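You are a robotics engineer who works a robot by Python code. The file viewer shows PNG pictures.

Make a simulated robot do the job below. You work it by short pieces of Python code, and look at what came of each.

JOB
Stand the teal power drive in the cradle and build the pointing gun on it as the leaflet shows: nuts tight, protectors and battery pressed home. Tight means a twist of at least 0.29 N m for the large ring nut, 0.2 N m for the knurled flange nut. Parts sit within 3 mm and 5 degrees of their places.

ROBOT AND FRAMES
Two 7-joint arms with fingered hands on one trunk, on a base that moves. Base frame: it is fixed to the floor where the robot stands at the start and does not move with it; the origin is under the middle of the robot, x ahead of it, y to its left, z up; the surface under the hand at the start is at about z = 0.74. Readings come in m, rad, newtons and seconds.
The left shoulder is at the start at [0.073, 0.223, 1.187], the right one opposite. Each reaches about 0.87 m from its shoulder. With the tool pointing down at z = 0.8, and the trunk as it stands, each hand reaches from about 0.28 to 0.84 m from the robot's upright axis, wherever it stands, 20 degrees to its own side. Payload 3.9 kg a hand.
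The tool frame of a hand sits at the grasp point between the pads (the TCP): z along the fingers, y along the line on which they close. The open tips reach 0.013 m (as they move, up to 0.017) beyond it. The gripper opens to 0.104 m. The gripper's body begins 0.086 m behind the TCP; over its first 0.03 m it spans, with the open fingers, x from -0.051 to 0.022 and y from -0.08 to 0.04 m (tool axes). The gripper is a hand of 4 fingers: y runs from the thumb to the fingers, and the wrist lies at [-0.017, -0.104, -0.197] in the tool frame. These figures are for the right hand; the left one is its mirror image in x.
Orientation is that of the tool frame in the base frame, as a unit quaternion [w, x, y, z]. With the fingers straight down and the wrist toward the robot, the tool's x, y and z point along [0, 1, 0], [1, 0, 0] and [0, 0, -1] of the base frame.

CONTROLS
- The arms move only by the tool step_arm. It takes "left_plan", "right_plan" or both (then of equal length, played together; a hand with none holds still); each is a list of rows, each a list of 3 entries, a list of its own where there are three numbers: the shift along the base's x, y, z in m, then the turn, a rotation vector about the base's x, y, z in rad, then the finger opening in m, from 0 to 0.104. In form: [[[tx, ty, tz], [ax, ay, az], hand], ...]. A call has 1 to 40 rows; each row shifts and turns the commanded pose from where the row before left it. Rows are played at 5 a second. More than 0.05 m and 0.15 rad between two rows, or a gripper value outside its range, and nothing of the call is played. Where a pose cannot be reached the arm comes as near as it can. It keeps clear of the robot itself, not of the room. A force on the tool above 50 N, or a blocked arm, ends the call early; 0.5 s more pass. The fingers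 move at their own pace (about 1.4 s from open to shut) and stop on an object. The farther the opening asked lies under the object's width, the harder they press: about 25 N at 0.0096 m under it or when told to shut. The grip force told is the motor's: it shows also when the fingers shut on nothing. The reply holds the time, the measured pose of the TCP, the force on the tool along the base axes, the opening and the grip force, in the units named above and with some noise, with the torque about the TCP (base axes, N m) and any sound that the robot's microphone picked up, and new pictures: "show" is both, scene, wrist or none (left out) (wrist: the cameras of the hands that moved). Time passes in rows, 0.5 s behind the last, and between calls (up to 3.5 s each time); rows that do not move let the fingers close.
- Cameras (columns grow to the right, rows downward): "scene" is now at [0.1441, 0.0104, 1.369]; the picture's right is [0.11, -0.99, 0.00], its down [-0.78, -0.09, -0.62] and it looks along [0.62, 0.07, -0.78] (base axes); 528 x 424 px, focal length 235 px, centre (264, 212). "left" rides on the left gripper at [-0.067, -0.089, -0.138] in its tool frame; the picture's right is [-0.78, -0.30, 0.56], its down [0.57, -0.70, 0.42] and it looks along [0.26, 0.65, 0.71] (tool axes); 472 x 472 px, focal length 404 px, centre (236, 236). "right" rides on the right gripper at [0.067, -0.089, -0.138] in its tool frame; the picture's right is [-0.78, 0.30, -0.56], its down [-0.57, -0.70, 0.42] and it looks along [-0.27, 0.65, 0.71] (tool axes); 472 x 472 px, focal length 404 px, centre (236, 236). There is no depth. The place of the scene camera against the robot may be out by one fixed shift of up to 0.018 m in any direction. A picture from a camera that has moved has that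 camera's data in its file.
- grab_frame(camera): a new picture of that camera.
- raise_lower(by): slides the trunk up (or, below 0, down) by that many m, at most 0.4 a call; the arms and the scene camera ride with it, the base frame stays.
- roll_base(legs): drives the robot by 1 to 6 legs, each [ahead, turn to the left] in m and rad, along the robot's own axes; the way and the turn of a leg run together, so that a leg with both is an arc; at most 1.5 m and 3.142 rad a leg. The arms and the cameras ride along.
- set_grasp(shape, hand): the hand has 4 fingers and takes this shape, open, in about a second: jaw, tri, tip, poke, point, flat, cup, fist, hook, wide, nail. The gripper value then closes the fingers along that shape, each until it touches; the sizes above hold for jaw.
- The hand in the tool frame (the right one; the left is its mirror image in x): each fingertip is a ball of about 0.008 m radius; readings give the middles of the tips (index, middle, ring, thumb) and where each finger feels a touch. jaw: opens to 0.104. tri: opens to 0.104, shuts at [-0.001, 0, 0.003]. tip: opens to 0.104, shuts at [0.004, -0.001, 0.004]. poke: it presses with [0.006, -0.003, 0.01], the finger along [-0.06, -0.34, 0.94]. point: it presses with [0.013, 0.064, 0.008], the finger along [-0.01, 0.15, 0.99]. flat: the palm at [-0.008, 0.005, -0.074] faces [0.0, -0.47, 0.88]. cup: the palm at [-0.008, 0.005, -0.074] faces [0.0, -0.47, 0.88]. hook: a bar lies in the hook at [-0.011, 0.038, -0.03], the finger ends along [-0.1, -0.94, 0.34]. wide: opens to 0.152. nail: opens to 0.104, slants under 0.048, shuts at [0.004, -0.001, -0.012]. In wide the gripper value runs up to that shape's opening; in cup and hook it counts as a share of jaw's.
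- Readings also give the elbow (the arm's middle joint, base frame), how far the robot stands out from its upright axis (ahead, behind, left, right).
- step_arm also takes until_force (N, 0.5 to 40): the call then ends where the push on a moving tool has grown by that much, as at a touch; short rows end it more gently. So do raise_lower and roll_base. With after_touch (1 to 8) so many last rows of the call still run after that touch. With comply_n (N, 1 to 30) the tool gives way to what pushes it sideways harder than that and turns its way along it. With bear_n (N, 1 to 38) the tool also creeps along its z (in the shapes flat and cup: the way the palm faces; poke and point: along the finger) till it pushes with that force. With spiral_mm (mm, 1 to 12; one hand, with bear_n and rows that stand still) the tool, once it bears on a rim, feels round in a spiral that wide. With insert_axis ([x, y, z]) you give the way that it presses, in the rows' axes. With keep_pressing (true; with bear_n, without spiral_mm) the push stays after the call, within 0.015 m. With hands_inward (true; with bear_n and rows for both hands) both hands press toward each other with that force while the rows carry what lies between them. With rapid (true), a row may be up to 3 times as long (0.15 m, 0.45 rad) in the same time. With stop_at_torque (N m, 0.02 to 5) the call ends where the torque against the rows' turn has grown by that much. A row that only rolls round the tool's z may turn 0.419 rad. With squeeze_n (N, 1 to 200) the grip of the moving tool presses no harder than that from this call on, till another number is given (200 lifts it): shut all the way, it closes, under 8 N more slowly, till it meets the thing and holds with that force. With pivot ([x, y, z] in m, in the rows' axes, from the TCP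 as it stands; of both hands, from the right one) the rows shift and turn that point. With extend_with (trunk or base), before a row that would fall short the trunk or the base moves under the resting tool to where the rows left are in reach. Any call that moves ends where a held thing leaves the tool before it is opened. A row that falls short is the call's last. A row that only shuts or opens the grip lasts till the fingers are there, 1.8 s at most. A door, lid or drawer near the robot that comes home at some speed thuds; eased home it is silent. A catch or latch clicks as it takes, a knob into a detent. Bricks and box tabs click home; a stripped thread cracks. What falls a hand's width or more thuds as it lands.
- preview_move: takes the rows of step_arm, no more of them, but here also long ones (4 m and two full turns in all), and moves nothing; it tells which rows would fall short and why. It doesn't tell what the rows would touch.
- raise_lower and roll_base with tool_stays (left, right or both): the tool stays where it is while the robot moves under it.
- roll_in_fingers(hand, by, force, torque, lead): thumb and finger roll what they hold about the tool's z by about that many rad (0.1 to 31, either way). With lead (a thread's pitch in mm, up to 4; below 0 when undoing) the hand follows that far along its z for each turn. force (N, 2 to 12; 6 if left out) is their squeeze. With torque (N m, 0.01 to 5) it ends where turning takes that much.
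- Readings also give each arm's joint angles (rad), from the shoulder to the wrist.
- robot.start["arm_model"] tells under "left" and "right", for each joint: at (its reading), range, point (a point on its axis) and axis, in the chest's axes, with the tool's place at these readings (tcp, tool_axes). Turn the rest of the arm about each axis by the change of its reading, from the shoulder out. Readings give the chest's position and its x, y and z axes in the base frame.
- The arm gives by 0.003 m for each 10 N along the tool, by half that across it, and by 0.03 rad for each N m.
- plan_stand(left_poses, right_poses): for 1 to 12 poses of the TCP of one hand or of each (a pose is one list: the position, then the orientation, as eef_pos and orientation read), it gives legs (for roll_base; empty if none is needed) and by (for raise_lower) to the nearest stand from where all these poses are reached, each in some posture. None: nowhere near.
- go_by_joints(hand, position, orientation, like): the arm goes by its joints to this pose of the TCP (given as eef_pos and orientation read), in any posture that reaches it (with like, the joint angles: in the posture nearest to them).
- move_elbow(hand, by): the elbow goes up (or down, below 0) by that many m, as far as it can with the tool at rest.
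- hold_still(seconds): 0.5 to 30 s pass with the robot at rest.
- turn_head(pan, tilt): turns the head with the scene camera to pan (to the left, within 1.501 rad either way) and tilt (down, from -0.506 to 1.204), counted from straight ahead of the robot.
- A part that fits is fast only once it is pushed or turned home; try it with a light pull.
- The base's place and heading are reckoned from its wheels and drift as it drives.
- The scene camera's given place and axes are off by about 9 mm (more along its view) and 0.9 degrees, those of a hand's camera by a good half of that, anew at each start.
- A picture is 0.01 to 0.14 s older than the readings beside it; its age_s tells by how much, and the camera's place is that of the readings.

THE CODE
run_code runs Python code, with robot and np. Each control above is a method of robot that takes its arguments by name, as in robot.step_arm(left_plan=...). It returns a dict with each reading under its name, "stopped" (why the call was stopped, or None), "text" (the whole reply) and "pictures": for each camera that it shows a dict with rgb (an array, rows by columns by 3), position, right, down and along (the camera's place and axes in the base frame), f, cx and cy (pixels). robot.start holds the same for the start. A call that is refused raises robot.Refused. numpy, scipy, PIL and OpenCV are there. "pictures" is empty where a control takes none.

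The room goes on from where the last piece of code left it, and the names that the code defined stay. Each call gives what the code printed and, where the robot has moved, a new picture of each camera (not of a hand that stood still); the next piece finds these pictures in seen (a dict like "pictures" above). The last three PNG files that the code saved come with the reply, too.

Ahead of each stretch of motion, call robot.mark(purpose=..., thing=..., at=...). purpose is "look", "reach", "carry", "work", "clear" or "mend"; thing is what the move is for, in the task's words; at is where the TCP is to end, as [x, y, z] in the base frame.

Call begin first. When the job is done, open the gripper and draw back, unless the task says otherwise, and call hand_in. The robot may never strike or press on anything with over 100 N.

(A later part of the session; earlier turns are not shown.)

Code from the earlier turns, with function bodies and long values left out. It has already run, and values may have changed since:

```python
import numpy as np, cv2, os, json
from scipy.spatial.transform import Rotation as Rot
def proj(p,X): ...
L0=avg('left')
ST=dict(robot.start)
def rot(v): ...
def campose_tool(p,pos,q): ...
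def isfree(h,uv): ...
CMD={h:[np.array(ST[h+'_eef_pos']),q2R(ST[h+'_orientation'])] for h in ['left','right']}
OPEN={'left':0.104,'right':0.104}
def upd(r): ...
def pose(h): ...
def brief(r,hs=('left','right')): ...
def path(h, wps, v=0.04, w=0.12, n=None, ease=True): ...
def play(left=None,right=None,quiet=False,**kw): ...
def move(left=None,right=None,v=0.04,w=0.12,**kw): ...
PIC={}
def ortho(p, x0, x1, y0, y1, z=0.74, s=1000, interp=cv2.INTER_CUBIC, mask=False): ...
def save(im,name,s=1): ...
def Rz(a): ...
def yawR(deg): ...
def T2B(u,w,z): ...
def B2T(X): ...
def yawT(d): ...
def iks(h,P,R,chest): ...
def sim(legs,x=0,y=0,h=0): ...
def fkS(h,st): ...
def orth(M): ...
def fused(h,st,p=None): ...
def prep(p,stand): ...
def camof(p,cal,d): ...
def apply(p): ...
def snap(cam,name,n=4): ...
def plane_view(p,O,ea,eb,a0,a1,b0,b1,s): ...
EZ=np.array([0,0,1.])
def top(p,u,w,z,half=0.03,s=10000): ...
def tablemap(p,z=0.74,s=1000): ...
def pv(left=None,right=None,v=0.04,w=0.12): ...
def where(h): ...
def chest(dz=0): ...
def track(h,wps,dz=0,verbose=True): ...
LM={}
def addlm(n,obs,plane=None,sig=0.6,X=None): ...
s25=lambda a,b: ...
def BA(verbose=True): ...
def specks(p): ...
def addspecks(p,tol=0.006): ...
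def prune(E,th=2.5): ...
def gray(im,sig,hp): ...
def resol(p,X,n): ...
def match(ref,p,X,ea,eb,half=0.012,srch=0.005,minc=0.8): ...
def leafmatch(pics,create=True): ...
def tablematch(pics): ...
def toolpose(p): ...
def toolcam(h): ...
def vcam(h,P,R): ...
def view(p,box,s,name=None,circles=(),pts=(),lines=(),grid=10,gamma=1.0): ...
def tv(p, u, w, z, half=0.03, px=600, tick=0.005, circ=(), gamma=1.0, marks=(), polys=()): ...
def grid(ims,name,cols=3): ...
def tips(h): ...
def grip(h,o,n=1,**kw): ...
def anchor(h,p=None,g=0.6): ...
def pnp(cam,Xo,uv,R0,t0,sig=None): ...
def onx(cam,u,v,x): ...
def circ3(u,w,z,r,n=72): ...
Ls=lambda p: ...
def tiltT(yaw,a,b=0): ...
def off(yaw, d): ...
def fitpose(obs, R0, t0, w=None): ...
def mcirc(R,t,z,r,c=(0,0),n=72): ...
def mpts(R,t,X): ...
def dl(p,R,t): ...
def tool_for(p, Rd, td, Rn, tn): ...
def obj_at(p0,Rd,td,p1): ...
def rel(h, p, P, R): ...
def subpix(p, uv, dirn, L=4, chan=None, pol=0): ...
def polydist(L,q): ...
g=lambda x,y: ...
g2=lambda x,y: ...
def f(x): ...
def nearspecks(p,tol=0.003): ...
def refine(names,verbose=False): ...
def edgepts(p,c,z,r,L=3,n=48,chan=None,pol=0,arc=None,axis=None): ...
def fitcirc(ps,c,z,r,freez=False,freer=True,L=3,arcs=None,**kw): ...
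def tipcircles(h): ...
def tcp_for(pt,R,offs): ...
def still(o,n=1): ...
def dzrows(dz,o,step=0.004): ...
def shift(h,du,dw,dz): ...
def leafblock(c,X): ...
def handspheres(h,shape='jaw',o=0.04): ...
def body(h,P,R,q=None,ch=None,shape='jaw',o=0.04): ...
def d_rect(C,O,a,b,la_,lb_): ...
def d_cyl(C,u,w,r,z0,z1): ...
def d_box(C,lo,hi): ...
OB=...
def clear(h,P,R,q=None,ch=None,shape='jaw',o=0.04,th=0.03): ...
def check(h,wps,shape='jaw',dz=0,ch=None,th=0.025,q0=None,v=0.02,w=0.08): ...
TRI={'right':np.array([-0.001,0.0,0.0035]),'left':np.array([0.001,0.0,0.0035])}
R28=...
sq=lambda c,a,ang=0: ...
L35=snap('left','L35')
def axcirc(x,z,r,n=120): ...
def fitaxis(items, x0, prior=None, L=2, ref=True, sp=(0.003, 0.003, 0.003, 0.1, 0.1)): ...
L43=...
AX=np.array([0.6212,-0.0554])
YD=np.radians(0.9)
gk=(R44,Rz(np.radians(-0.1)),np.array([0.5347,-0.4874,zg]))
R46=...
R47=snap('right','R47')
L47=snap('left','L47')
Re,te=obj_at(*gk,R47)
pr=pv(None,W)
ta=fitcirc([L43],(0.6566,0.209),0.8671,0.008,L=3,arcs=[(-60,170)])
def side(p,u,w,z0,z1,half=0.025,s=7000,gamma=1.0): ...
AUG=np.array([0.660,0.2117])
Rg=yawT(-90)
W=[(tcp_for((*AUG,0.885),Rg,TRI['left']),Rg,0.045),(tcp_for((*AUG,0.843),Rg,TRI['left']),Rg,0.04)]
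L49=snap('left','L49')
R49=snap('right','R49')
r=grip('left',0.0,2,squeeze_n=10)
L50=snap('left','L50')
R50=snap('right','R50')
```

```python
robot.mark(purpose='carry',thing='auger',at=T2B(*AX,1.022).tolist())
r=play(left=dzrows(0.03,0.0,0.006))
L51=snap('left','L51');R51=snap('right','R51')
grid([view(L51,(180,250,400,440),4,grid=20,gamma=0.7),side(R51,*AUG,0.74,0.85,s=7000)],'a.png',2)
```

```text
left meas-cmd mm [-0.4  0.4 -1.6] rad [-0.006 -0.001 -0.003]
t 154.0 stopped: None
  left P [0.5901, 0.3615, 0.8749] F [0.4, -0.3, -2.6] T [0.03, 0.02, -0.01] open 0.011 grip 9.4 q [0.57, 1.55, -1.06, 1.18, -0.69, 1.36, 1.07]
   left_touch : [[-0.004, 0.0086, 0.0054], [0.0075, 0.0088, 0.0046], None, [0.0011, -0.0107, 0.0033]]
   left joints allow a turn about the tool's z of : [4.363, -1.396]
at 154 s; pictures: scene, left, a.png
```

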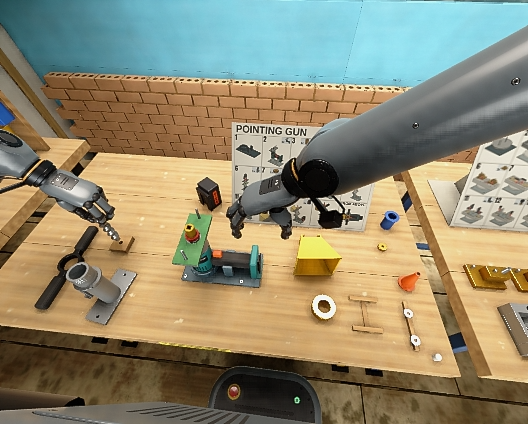

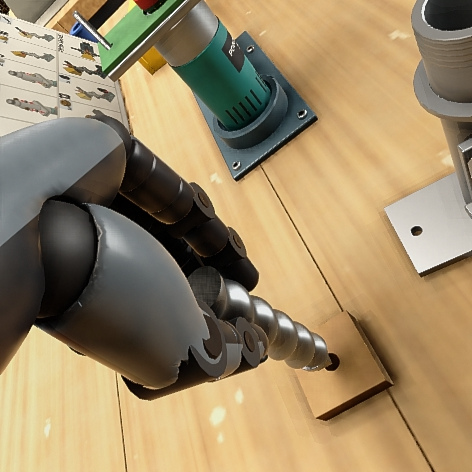

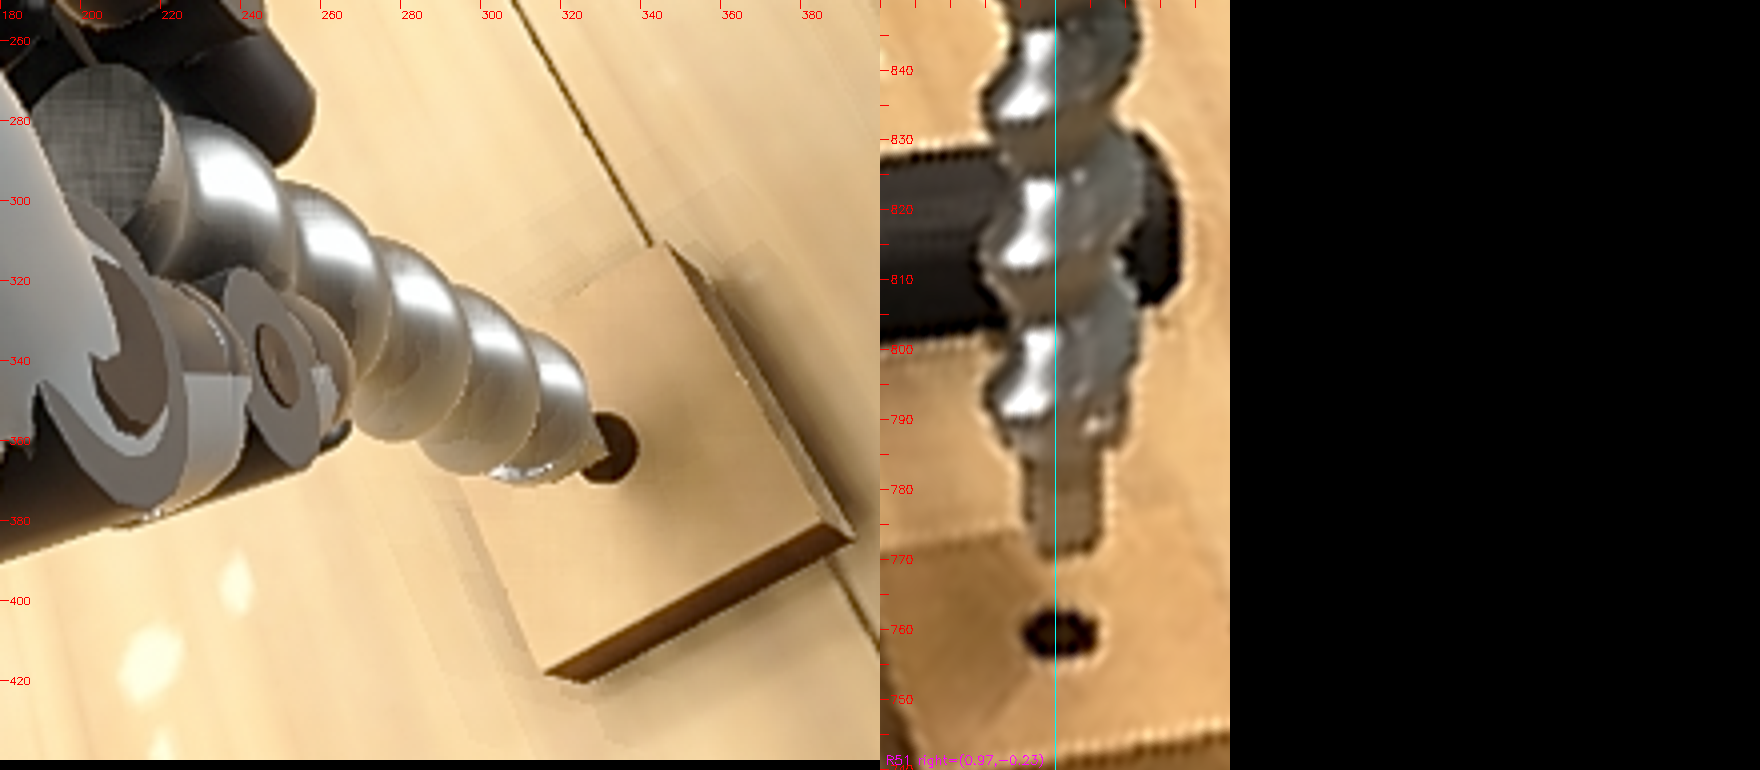

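```python
z0=ST['chest position'][2]
r=upd(robot.raise_lower(by=0.21,tool_stays='right'));brief(r);print(r['right_elbow'],r['chest position'])
CMD['left'][0]=CMD['left'][0]+[0,0,0.21];where('left');where('right');print(B2T(CMD['right'][0]),B2T(CMD['left'][0]))
dA=AX-AUG
W=[(shift('left',dA[0]*0.5,dA[1]*0.5,0.0),None),(shift('left',dA[0],dA[1],-0.012),rot([0,0,YD])@CMD['left'][1])]
check('left',W,'tri');pr=pv(W)
if pr['text'].startswith('every'):
    r=play(left=path('left',W,v=0.03)+dzrows(-0.024,0.0,0.005)+still(0.0,1))
    L52=snap('left','L52',8);R52=snap('right','R52',8);refine(['L52','R52'])
    grid([view(L52,(280,310,380,410),9,grid=10,gamma=0.7),view(R52,(250,100,350,200),9,grid=10,gamma=0.7)],'a.png',2)
```

```text
t 157.5 stopped: None
  left P [0.5909, 0.362, 1.0844] F [-0.7, -0.6, -2.3] T [0.02, 0.01, 0.0] open 0.011 grip 9.8 q [0.6, 1.56, -1.1, 1.18, -0.68, 1.36, 1.07]
  right P [0.6385, -0.0707, 0.9696] F [0.6, 0.1, 0.3] T [-0.01, -0.02, 0.0] open 0.0746 grip 0.1 q [1.89, 0.38, -2.36, 1.96, 2.31, 0.23, -0.55]
   left_touch : [[-0.004, 0.0082, 0.0049], [0.008, 0.009, 0.0035], None, [0.0017, -0.0108, 0.0031]]
[0.6622, -0.3001, 1.4892] [0.2563, -0.1993, 1.3961]
left T [0.6596 0.2125 1.0844] yaw -90.2 z-axis [-0.003 -0.006 -1.   ]
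right T [ 0.6038 -0.2192  0.9696] yaw 88.2 z-axis [-0.002 -0.002 -1.   ]
[ 0.605 -0.22   0.97 ] [0.659  0.2117 1.0865]
left ik 0.0002 q [0.69, 1.5, -1.13, 1.9, -1.01, 0.85, 1.76] clear {}
preview 8 rows: every row is in reach
left meas-cmd mm [-0.5  0.7 -1.6] rad [-0.002  0.002  0.001]
t 161.0 stopped: None
  left P [0.6153, 0.0931, 1.0489] F [-0.3, 0.0, -2.3] T [-0.04, 0.0, -0.01] open 0.0106 grip 10.3 q [0.64, 1.45, -1.13, 1.85, -1.03, 0.83, 1.73]
   left_touch : [[-0.0051, 0.01, 0.0053], [0.0069, 0.009, 0.0039], None, [0.0011, -0.0107, 0.0031]]
   left joints allow a turn about the tool's z of : [5.411, -0.524]
matches 24 0 pruned 0 {'L52': (6, [0.1, -0.2, -0.1, 0.6, 0.3, -0.1]), 'R52': (18, [-0.2, -0.3, -0.0, 0.8, -0.5, -0.0])}
at 161 s; pictures: scene, left, a.png
```

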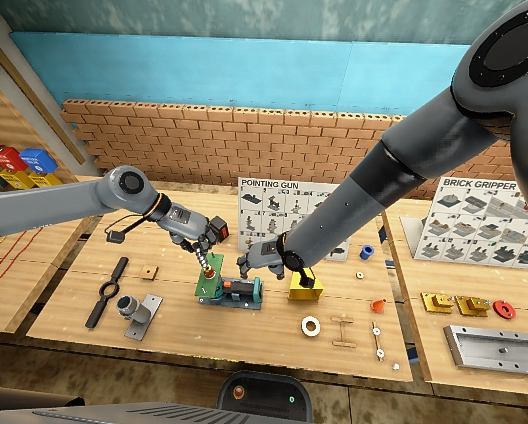

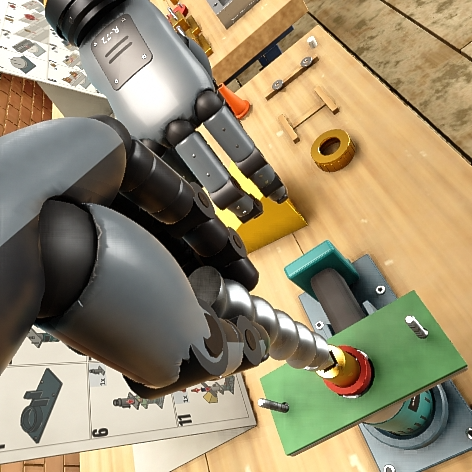

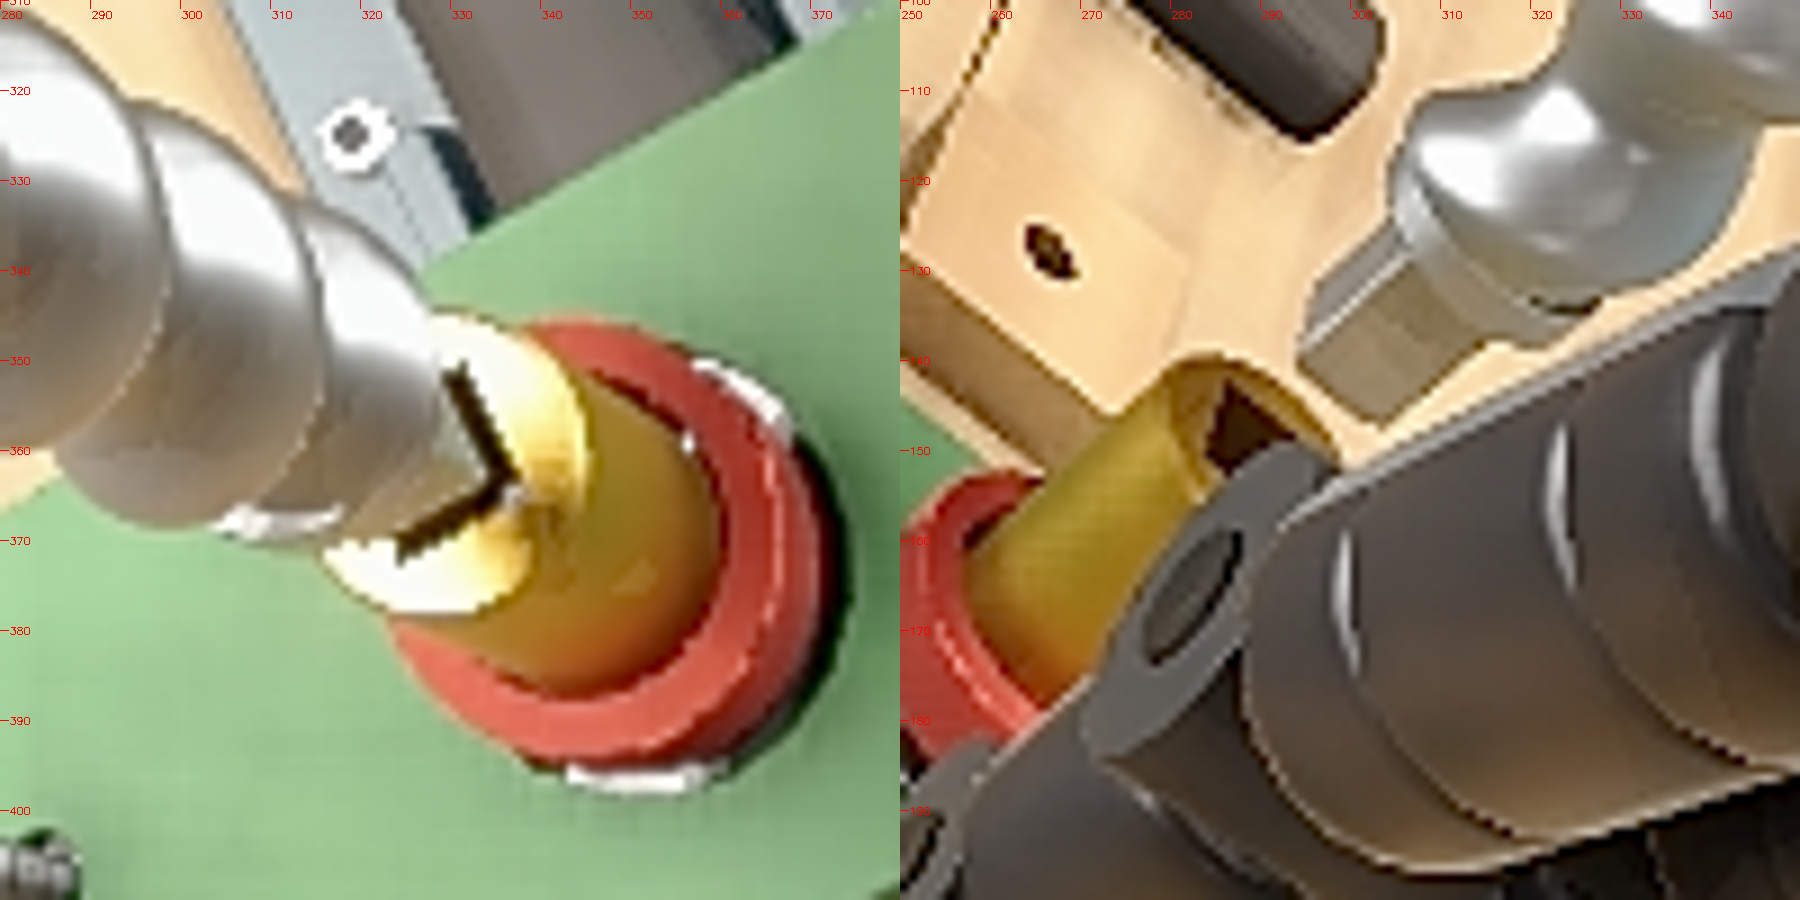

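```python
def box3(c,a,z,ang=YD): return np.array([T2B(*q,z) for q in sq(c,a,np.degrees(ang))+[sq(c,a,np.degrees(ang))[0]]])
grid([tv(L52,*AX,0.936,0.015,600,polys=[sq(AX,0.0052,0.9)],circ=[(*AX,0.0105)]),tv(L52,*AX,0.949,0.015,600,polys=[sq(AX,0.0048,0.9)]),side(R52,*AX,0.925,0.975,0.025,12000),
 view(R52,(270,115,330,165),10,grid=10,gamma=0.7,lines=[proj(R52,box3(AX,0.0052,0.936)),proj(R52,box3(AX,0.0048,0.949)),proj(R52,box3(AX,0.0034,0.946))]),
 view(L52,(305,335,355,385),12,grid=10,gamma=1.3,lines=[proj(L52,box3(AX,0.0052,0.936)),proj(L52,box3(AX,0.0048,0.949))]),side(R52,*AX,0.94,1.04,0.04,6000)],'a.png')
```

```text
at 161 s; pictures: a.png
```

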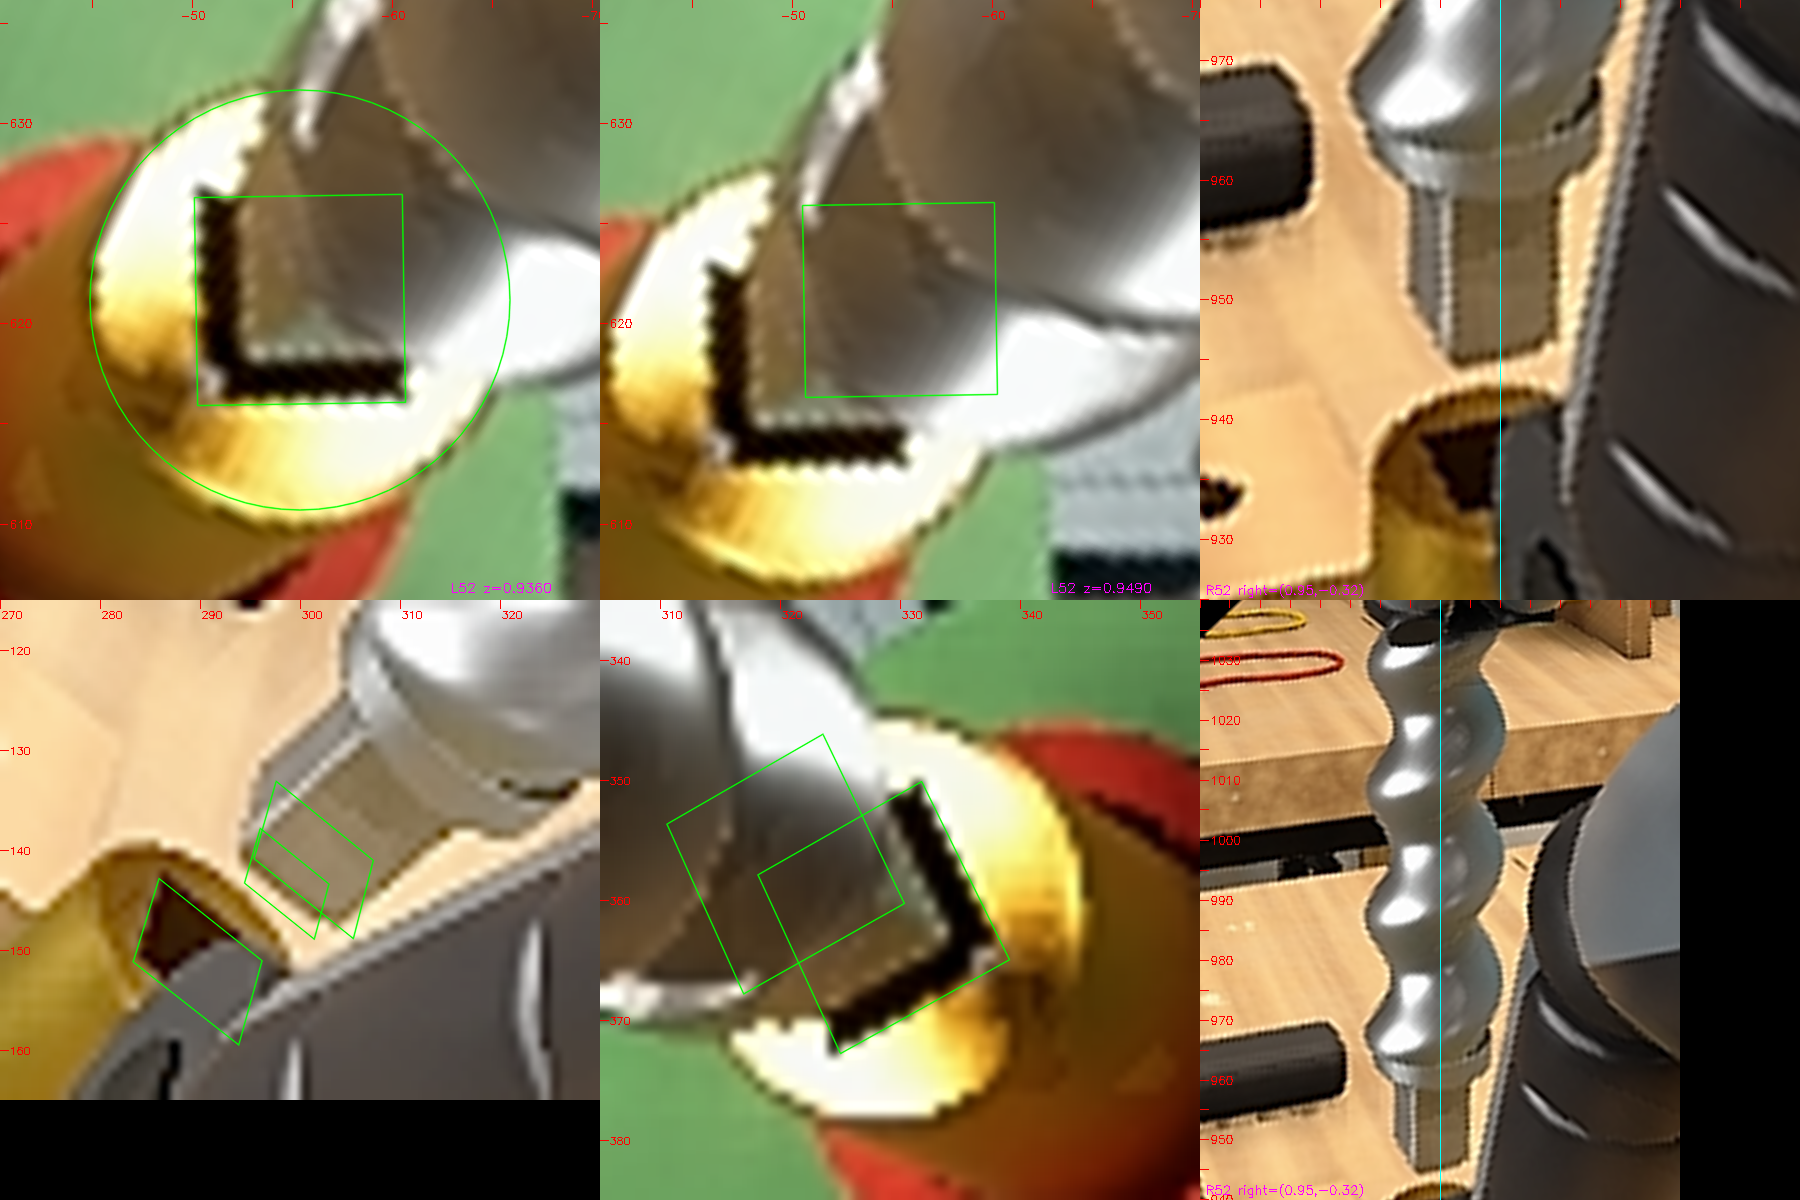

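```python
robot.mark(purpose='carry',thing='auger',at=shift('left',0.001,-0.0022,-0.026).tolist())
r=play(left=[[T2B(0.001,-0.0022,-0.002).tolist(),[0,0,0],0.0]]+dzrows(-0.031,0.0,0.003),until_force=4.5)
L53=snap('left','L53');R53=snap('right','R53');print(B2T(toolpose(L53)[0]-toolpose(L52)[0]))
grid([view(L53,(280,310,380,410),6,grid=10,gamma=0.7),side(R53,*AX,0.925,0.975,0.025,12000)],'a.png',2)
```

```text
left meas-cmd mm [-0.5  0.2  3.1] rad [-0.004  0.003  0.003]
t 164.0 stopped: stopped in row 12 (left hand): the force on the tool changed by as much as was asked; the commanded pose now lies on the row's line, as far along as the tool got
  left P [0.6168, 0.0907, 1.0206] F [-0.2, 0.0, -0.9] T [0.02, -0.01, -0.02] open 0.0106 grip 10.2 q [0.62, 1.4, -1.15, 1.8, -1.05, 0.8, 1.7]
   left_touch : [[-0.0039, 0.0094, 0.0052], [0.0073, 0.0085, 0.0046], None, [0.0002, -0.0104, 0.0027]]
   left joints allow a turn about the tool's z of : [5.934, -0.524]
   stopped in row 12 (left hand) : the force on the tool changed by as much as was asked; the commanded pose now lies on the row's line, as far along as the tool got
[ 0.00165764 -0.0025143  -0.02759472]
at 164 s; pictures: scene, left, a.png
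```

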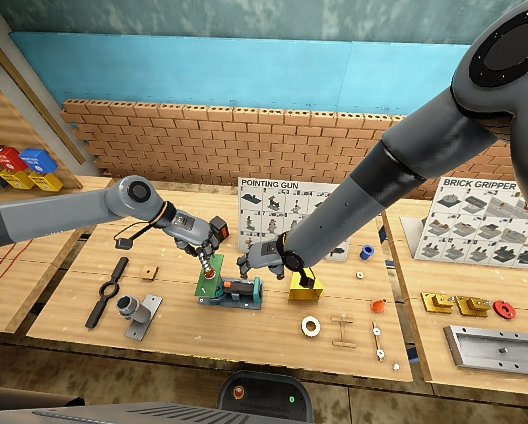

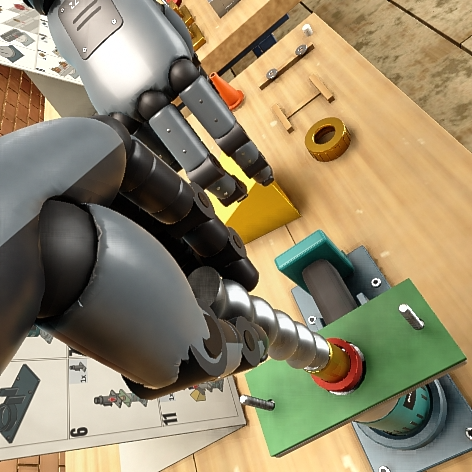

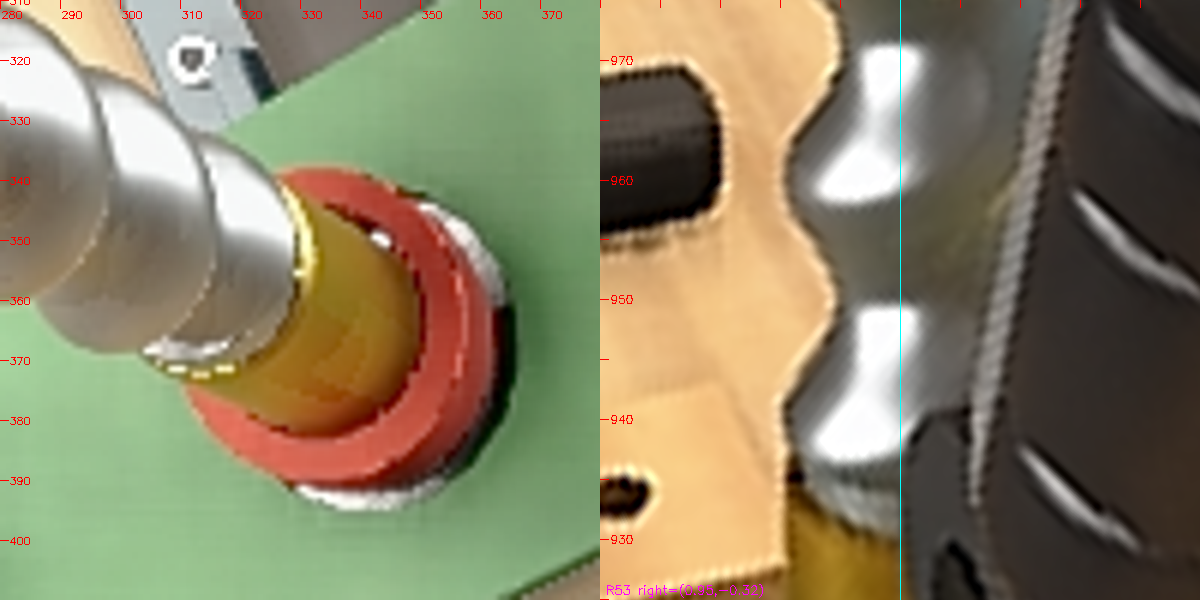

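```python
robot.mark(purpose='clear',thing='auger',at=shift('left',0,0,0.05).tolist())
r=grip('left',0.045,1,squeeze_n=200)
BAR=(B2T(LM['barH']['X'])[:2]+B2T(LM['barH2']['X'])[:2])/2;print(BAR)
bt=fitcirc([L0,R28,R46],BAR,0.889,0.0165,freez=True,L=3);print(bt)
grid([side(PIC[n],*BAR,0.735,0.91,0.045,5500,0.7) for n in('R28','R46','L51')],'b.png')
Rg=yawT(-98)
W=[(shift('left',0,0.003,0.05),None,0.05),(T2B(0.58,0.06,1.06),yawT(-93),0.065),(tcp_for((*BAR,0.96),Rg,TRI['left']),Rg,0.07),(tcp_for((*BAR,0.92),Rg,TRI['left']),Rg,0.07)]
check('left',W,'tri');pr=pv(W)
if pr['text'].startswith('every'):
    robot.mark(purpose='reach',thing='barrel',at=tcp_for((*BAR,0.87),Rg,TRI['left']).tolist())
    r=move(left=W,v=0.03)
    L54=snap('left','L54');R54=snap('right','R54')
    grid([view(L54,(150,150,472,472),2.6,grid=20,gamma=0.8),side(R54,*AX,0.925,1.06,0.04,6000)],'a.png',2)
```

```text
left meas-cmd mm [-0.8  0.9  1.3] rad [ 0.    -0.002  0.   ]
t 165.5 stopped: None
  left P [0.616, 0.0916, 1.0219] F [-0.3, -0.5, 0.8] T [0.01, 0.02, 0.01] open 0.0434 grip 0.0 q [0.62, 1.4, -1.15, 1.8, -1.05, 0.8, 1.7]
   left_mean force : [-0.05, -0.12, 0.01]
   right_mean force : [0.14, 0.08, 0.06]
   left joints allow a turn about the tool's z of : [5.934, -0.524]
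[0.51290932 0.1665013 ]
circle u,w,z,r [0.5146 0.1676 0.8902 0.0179] n 143 med 0.34
[0.5146405  0.16763581 0.89020593 0.01786097]
left ik 0.0002 q [0.23, 1.58, -1.2, 1.48, -0.62, 0.95, 0.73] clear {'barrel': (0.024, [0.518, 0.209, 0.919])}
preview 11 rows: every row is in reach
left meas-cmd mm [-1.5  0.4  2. ] rad [-0.004 -0.    -0.   ]
t 168.8 stopped: None
  left P [0.4567, 0.283, 0.9255] F [0.1, -1.1, 0.6] T [0.04, 0.01, -0.01] open 0.0685 grip 0.0 q [0.2, 1.58, -1.17, 1.48, -0.62, 0.96, 0.73]
   left joints allow a turn about the tool's z of : [3.491, -3.142]
at 169 s; pictures: scene, left, b.png, a.png
```

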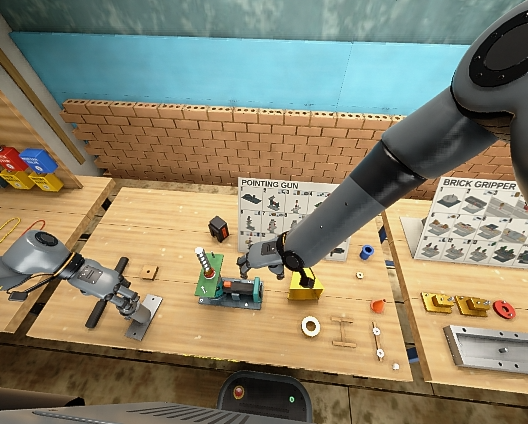

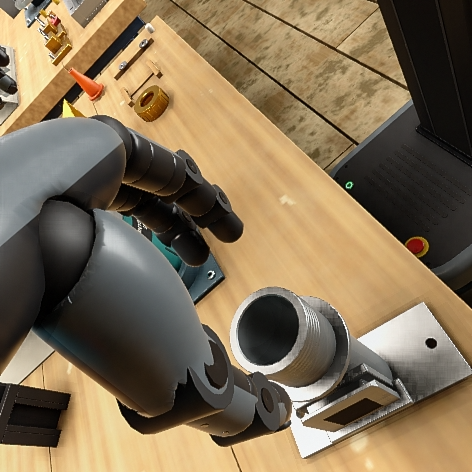

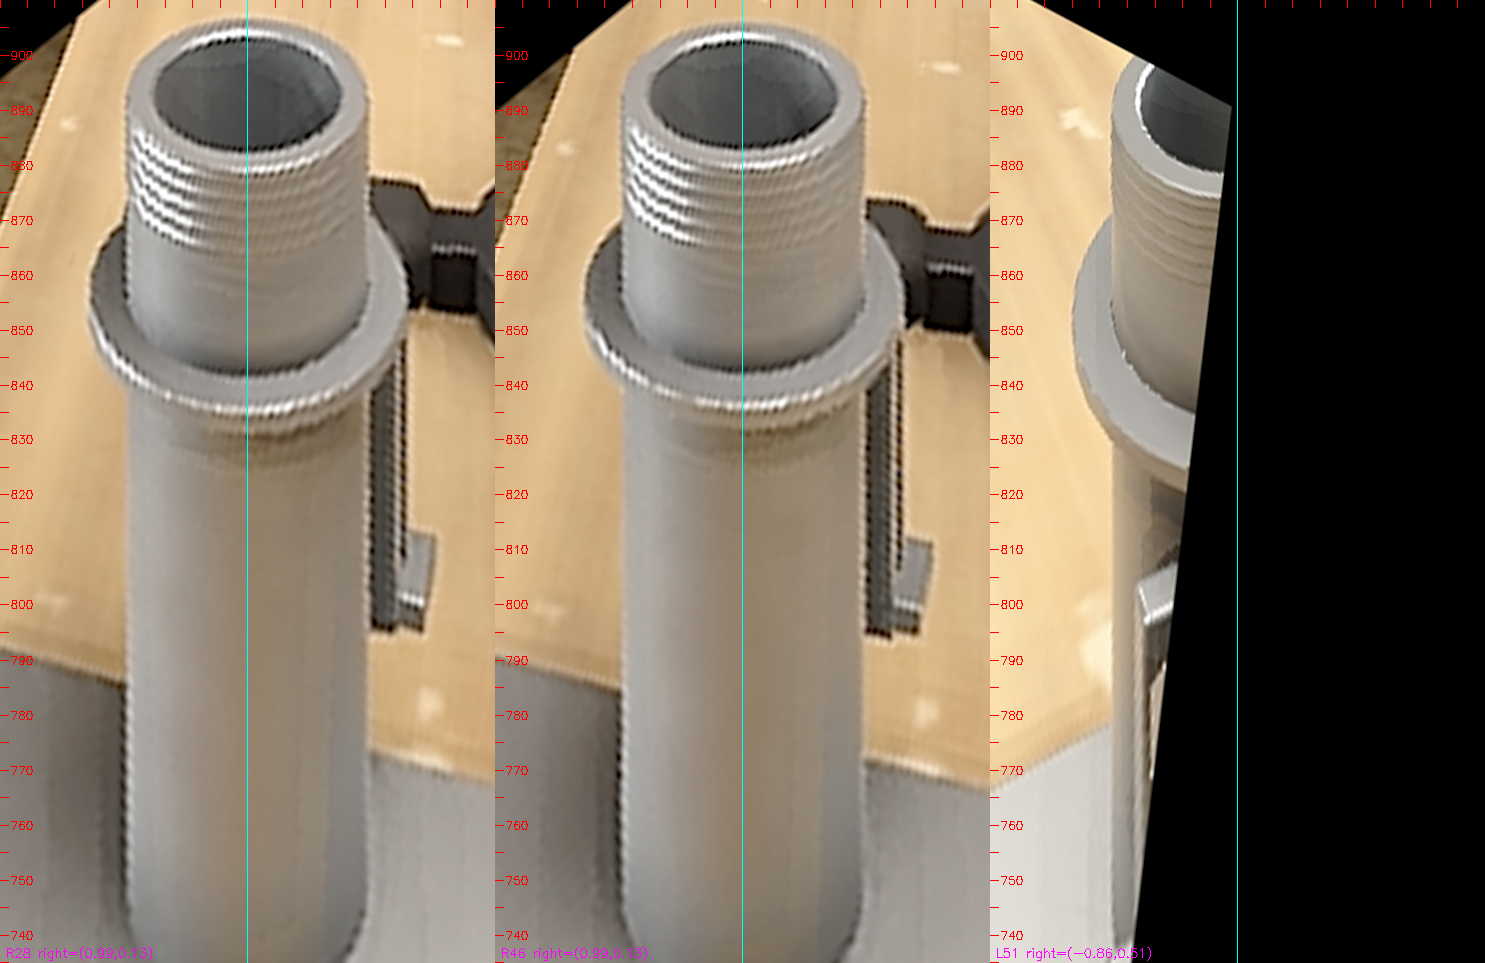

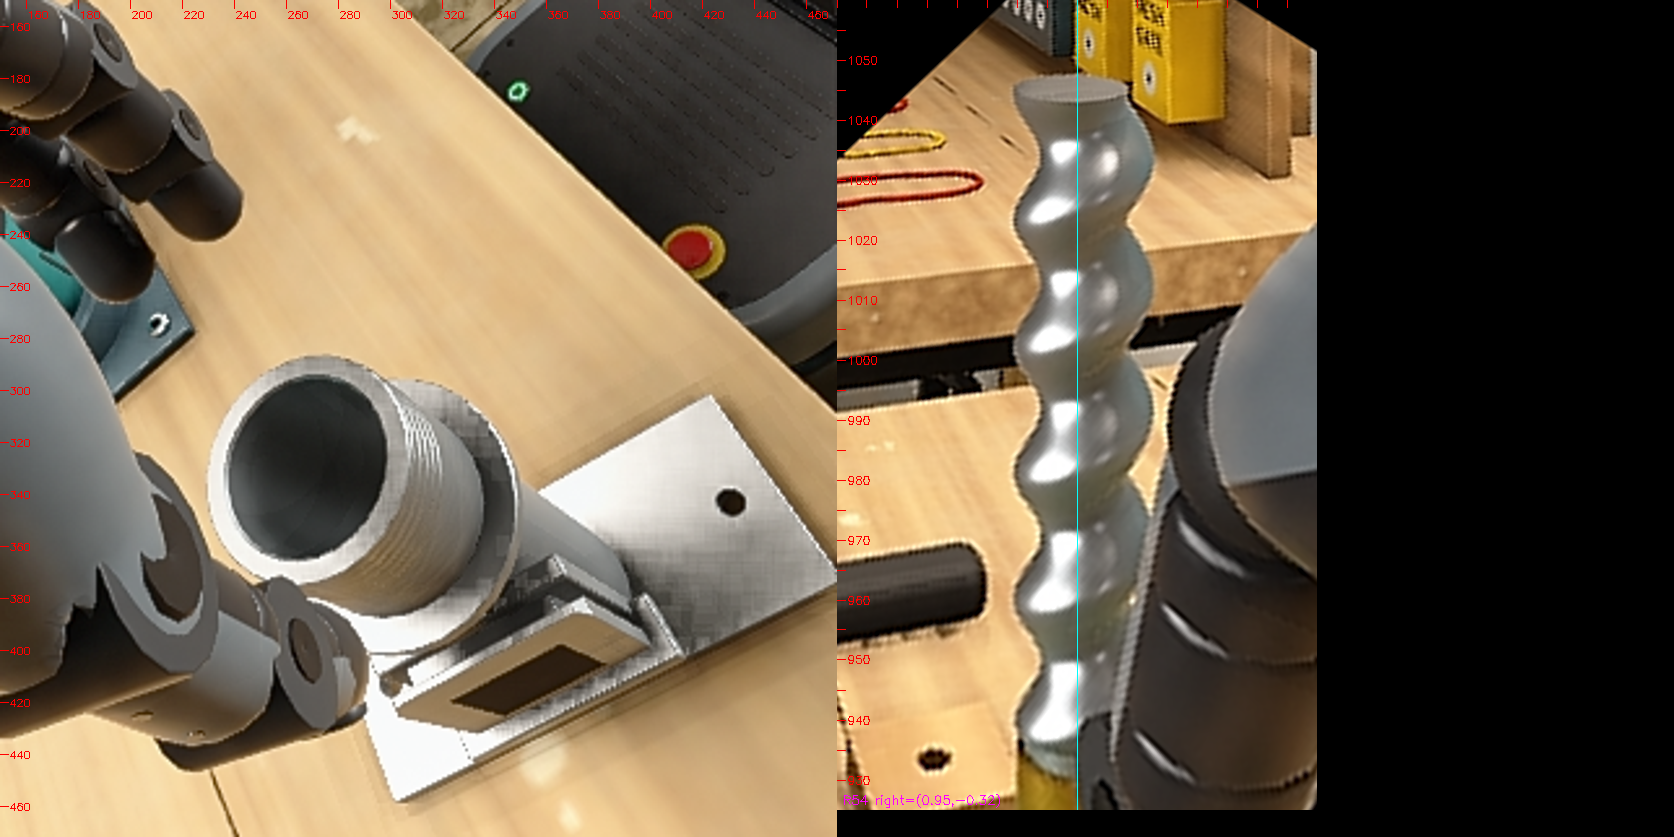

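```python
addlm('barH',dict(L54=(150+731/2.6,150+502/2.6)));refine(['L54'])
bt=fitcirc([L54],BAR,0.892,0.022,L=3,arcs=[(-150,20)]);
BAR=(B2T(LM['barH']['X'])[:2]+B2T(LM['barH2']['X'])[:2])/2;dd=B2T(LM['barH2']['X']-LM['barH']['X']);print(BAR,np.degrees(np.arctan2(dd[1],dd[0])),np.linalg.norm(dd))
r=move(left=[(tcp_for((*BAR,0.872),Rg,TRI['left']),Rg,0.064)],v=0.012)
r=grip('left',0.0,2,squeeze_n=20);print(r['left_fingertips'])
L55=snap('left','L55')
robot.mark(purpose='carry',thing='barrel',at=T2B(*AX,1.03).tolist())
r=play(left=dzrows(0.024,0.0,0.006))
L56=snap('left','L56')
grid([view(p,(150,200,472,472),2.8,grid=20,gamma=0.8) for p in(L55,L56)],'a.png',2)
```

```text
matches 4 0 pruned 0 {'L54': (5, [-0.1, 0.3, 0.1, -0.8, 0.0, 0.2])}
circle u,w,z,r [0.5129 0.166  0.892  0.0219] n 23 med 0.09
[0.51276549 0.16650963] -8.24994546005558 0.1118829230990402
left meas-cmd mm [ 0.2 -0.2  0.8] rad [-0.002 -0.004 -0.   ]
t 170.4 stopped: None
  left P [0.4583, 0.2824, 0.8763] F [0.5, 0.7, -0.2] T [0.07, 0.03, -0.01] open 0.0633 grip 0.1 q [0.21, 1.43, -1.2, 1.32, -0.65, 0.96, 0.69]
   left joints allow a turn about the tool's z of : [3.491, -5.934]
left meas-cmd mm [ 0.1 -0.3  0.8] rad [-0.002 -0.004 -0.   ]
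t 172.5 stopped: None
  left P [0.4582, 0.2823, 0.8763] F [-0.8, 0.2, -0.2] T [-0.03, 0.0, 0.02] open 0.0349 grip 20.3 q [0.21, 1.43, -1.2, 1.32, -0.65, 0.96, 0.69]
   left_mean force : [-0.09, -0.32, -0.04]
   left_touch : [[-0.008, 0.0201, 0.0041], [0.0103, 0.0197, 0.0045], None, [0.0007, -0.0225, 0.0029]]
   right_mean force : [0.06, -0.16, 0.12]
   left joints allow a turn about the tool's z of : [3.491, -5.934]
[[-0.0092, 0.0245, 0.0037], [0.0114, 0.0251, 0.0038], [0.0303, -0.0073, -0.0613], [-0.0002, -0.0262, 0.0031]]
left meas-cmd mm [-1.1  0.7  0. ] rad [-0.002 -0.004 -0.   ]
t 173.6 stopped: None
  left P [0.457, 0.2833, 0.8995] F [0.5, 0.2, -3.0] T [-0.02, 0.01, -0.01] open 0.0343 grip 20.5 q [0.2, 1.5, -1.18, 1.41, -0.64, 0.96, 0.71]
   left_touch : [[-0.0076, 0.0195, 0.0045], [0.0102, 0.0204, 0.0028], None, [0.0019, -0.0219, 0.004]]
   left joints allow a turn about the tool's z of : [3.491, -3.84]
at 174 s; pictures: scene, left, a.png
```

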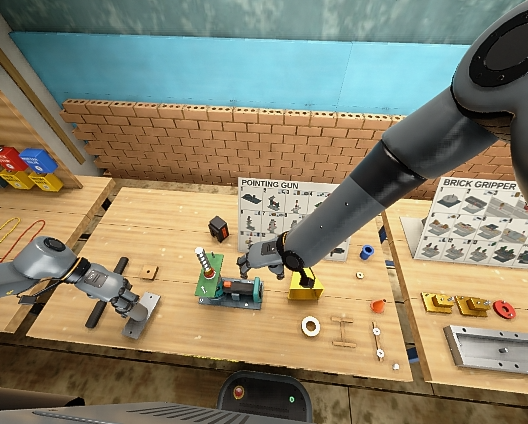

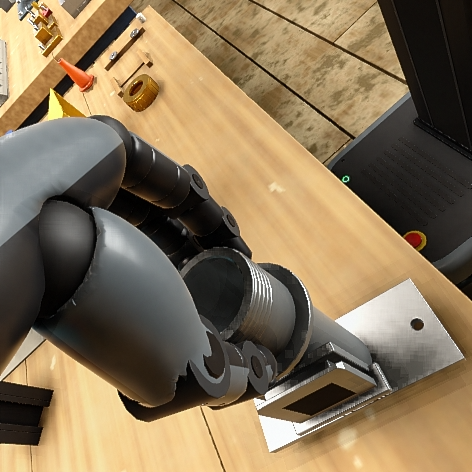

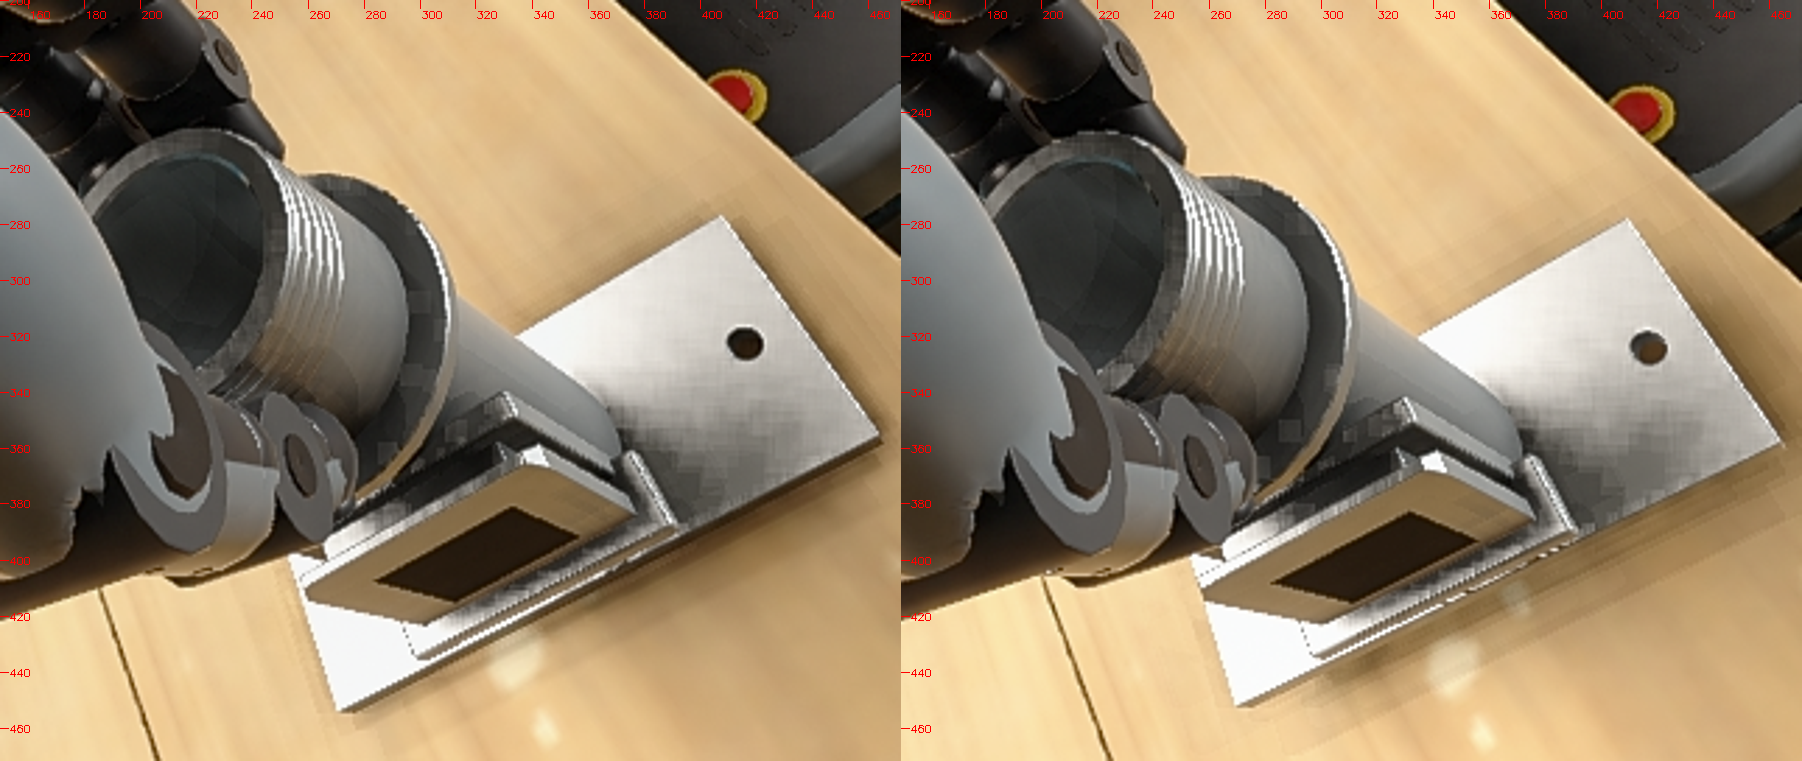

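```python
import time
OB.pop('barrel');OB['auger']=lambda C:d_cyl(C,*AX,0.016,0.89,1.045)
Rb0=Rz(np.radians(-8.25));tb0=np.array([0.5128,0.1665,0.7412])
Rb1,tb1=obj_at(PIC['L55'],Rb0,tb0,PIC['L56']);print(tb1,Rot.from_matrix(Rb1).as_rotvec())
Pn,Rn=tool_for(PIC['L55'],Rb0,tb0,Rz(np.radians(0.9)),np.array([*AX,1.058]))
print(B2T(Pn))
wps=[(T2B(0.525,0.14,1.04),yawT(-95),0.0),(T2B(0.575,0.04,1.185),yawT(-91),0.0),(Pn+[0,0,0.008],Rn,0.0)]
check('left',wps,'tri');pv(left=wps)
ims=[view(PIC[n],(0,0,472,472),1.5,grid=50) for n in('L55','L56','R54')];grid(ims,'a.png',3)
```

```text
[0.51254891 0.16763594 0.76536575] [ 2.01096446e-05 -6.47891417e-04 -1.45754978e-01]
[ 0.62049222 -0.0554505   1.19254416]
left ik 0.0 q [0.59, 1.61, -0.71, 1.99, -0.96, 1.1, 1.95] clear {}
preview 12 rows: every row is in reach
at 174 s; pictures: scene
```

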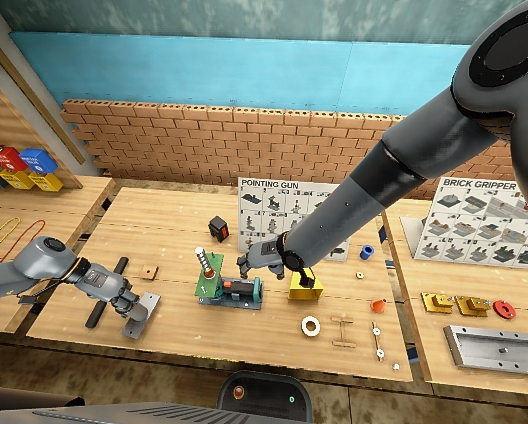

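```python
robot.mark(purpose='carry',thing='barrel',at=T2B(0.6205,-0.0554,1.031).tolist())
r=move(left=wps,v=0.035)
r=play(left=dzrows(-0.008,0.0,0.004)+still(0.0,1))
where('left')
snap('left','L57');snap('right','R57');snap('scene','S57')
refine(['L57','R57'])
Rb,tb=obj_at(PIC['L55'],Rb0,tb0,PIC['L57']);print(tb.round(4),np.degrees(Rot.from_matrix(Rb).as_rotvec()).round(2))
ims=[view(PIC[n],(0,0,472,472),1.4,grid=50) for n in('L56','L57','R57')];grid(ims,'a.png',3)
```

```text
left meas-cmd mm [-1.2  0.5  4.6] rad [-0.002 -0.003 -0.009]
t 177.0 stopped: None
  left P [0.6149, 0.0929, 1.2051] F [0.3, 0.5, -3.2] T [-0.03, -0.03, 0.05] open 0.0341 grip 19.9 q [0.61, 1.62, -0.72, 1.99, -0.94, 1.1, 1.94]
   left_touch : [[-0.0085, 0.0198, 0.0042], [0.0101, 0.0186, 0.0048], None, [0.0012, -0.0217, 0.0034]]
   left joints allow a turn about the tool's z of : [5.236, -0.698]
left meas-cmd mm [-0.3  0.4  2.7] rad [ 0.    -0.003 -0.009]
t 177.9 stopped: None
  left P [0.6158, 0.0928, 1.1952] F [0.2, -0.8, -3.4] T [-0.01, -0.06, -0.01] open 0.0338 grip 20.3 q [0.6, 1.61, -0.73, 1.98, -0.95, 1.08, 1.93]
   left_touch : [[-0.0077, 0.019, 0.0027], [0.0101, 0.0203, 0.0036], None, [0.0009, -0.0221, 0.0037]]
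   left joints allow a turn about the tool's z of : [5.236, -0.698]
left T [ 0.6203 -0.055   1.1952] yaw -89.3 z-axis [ 0.006 -0.003 -1.   ]
matches 27 0 pruned 0 {'L57': (6, [0.1, -0.0, -0.1, 0.2, 0.4, -0.2]), 'R57': (21, [-0.1, -0.3, 0.0, 0.6, 0.1, 0.4])}
[ 0.622  -0.0549  1.06  ] [-0.12 -0.2   0.45]
at 178 s; pictures: scene, left, a.png
```

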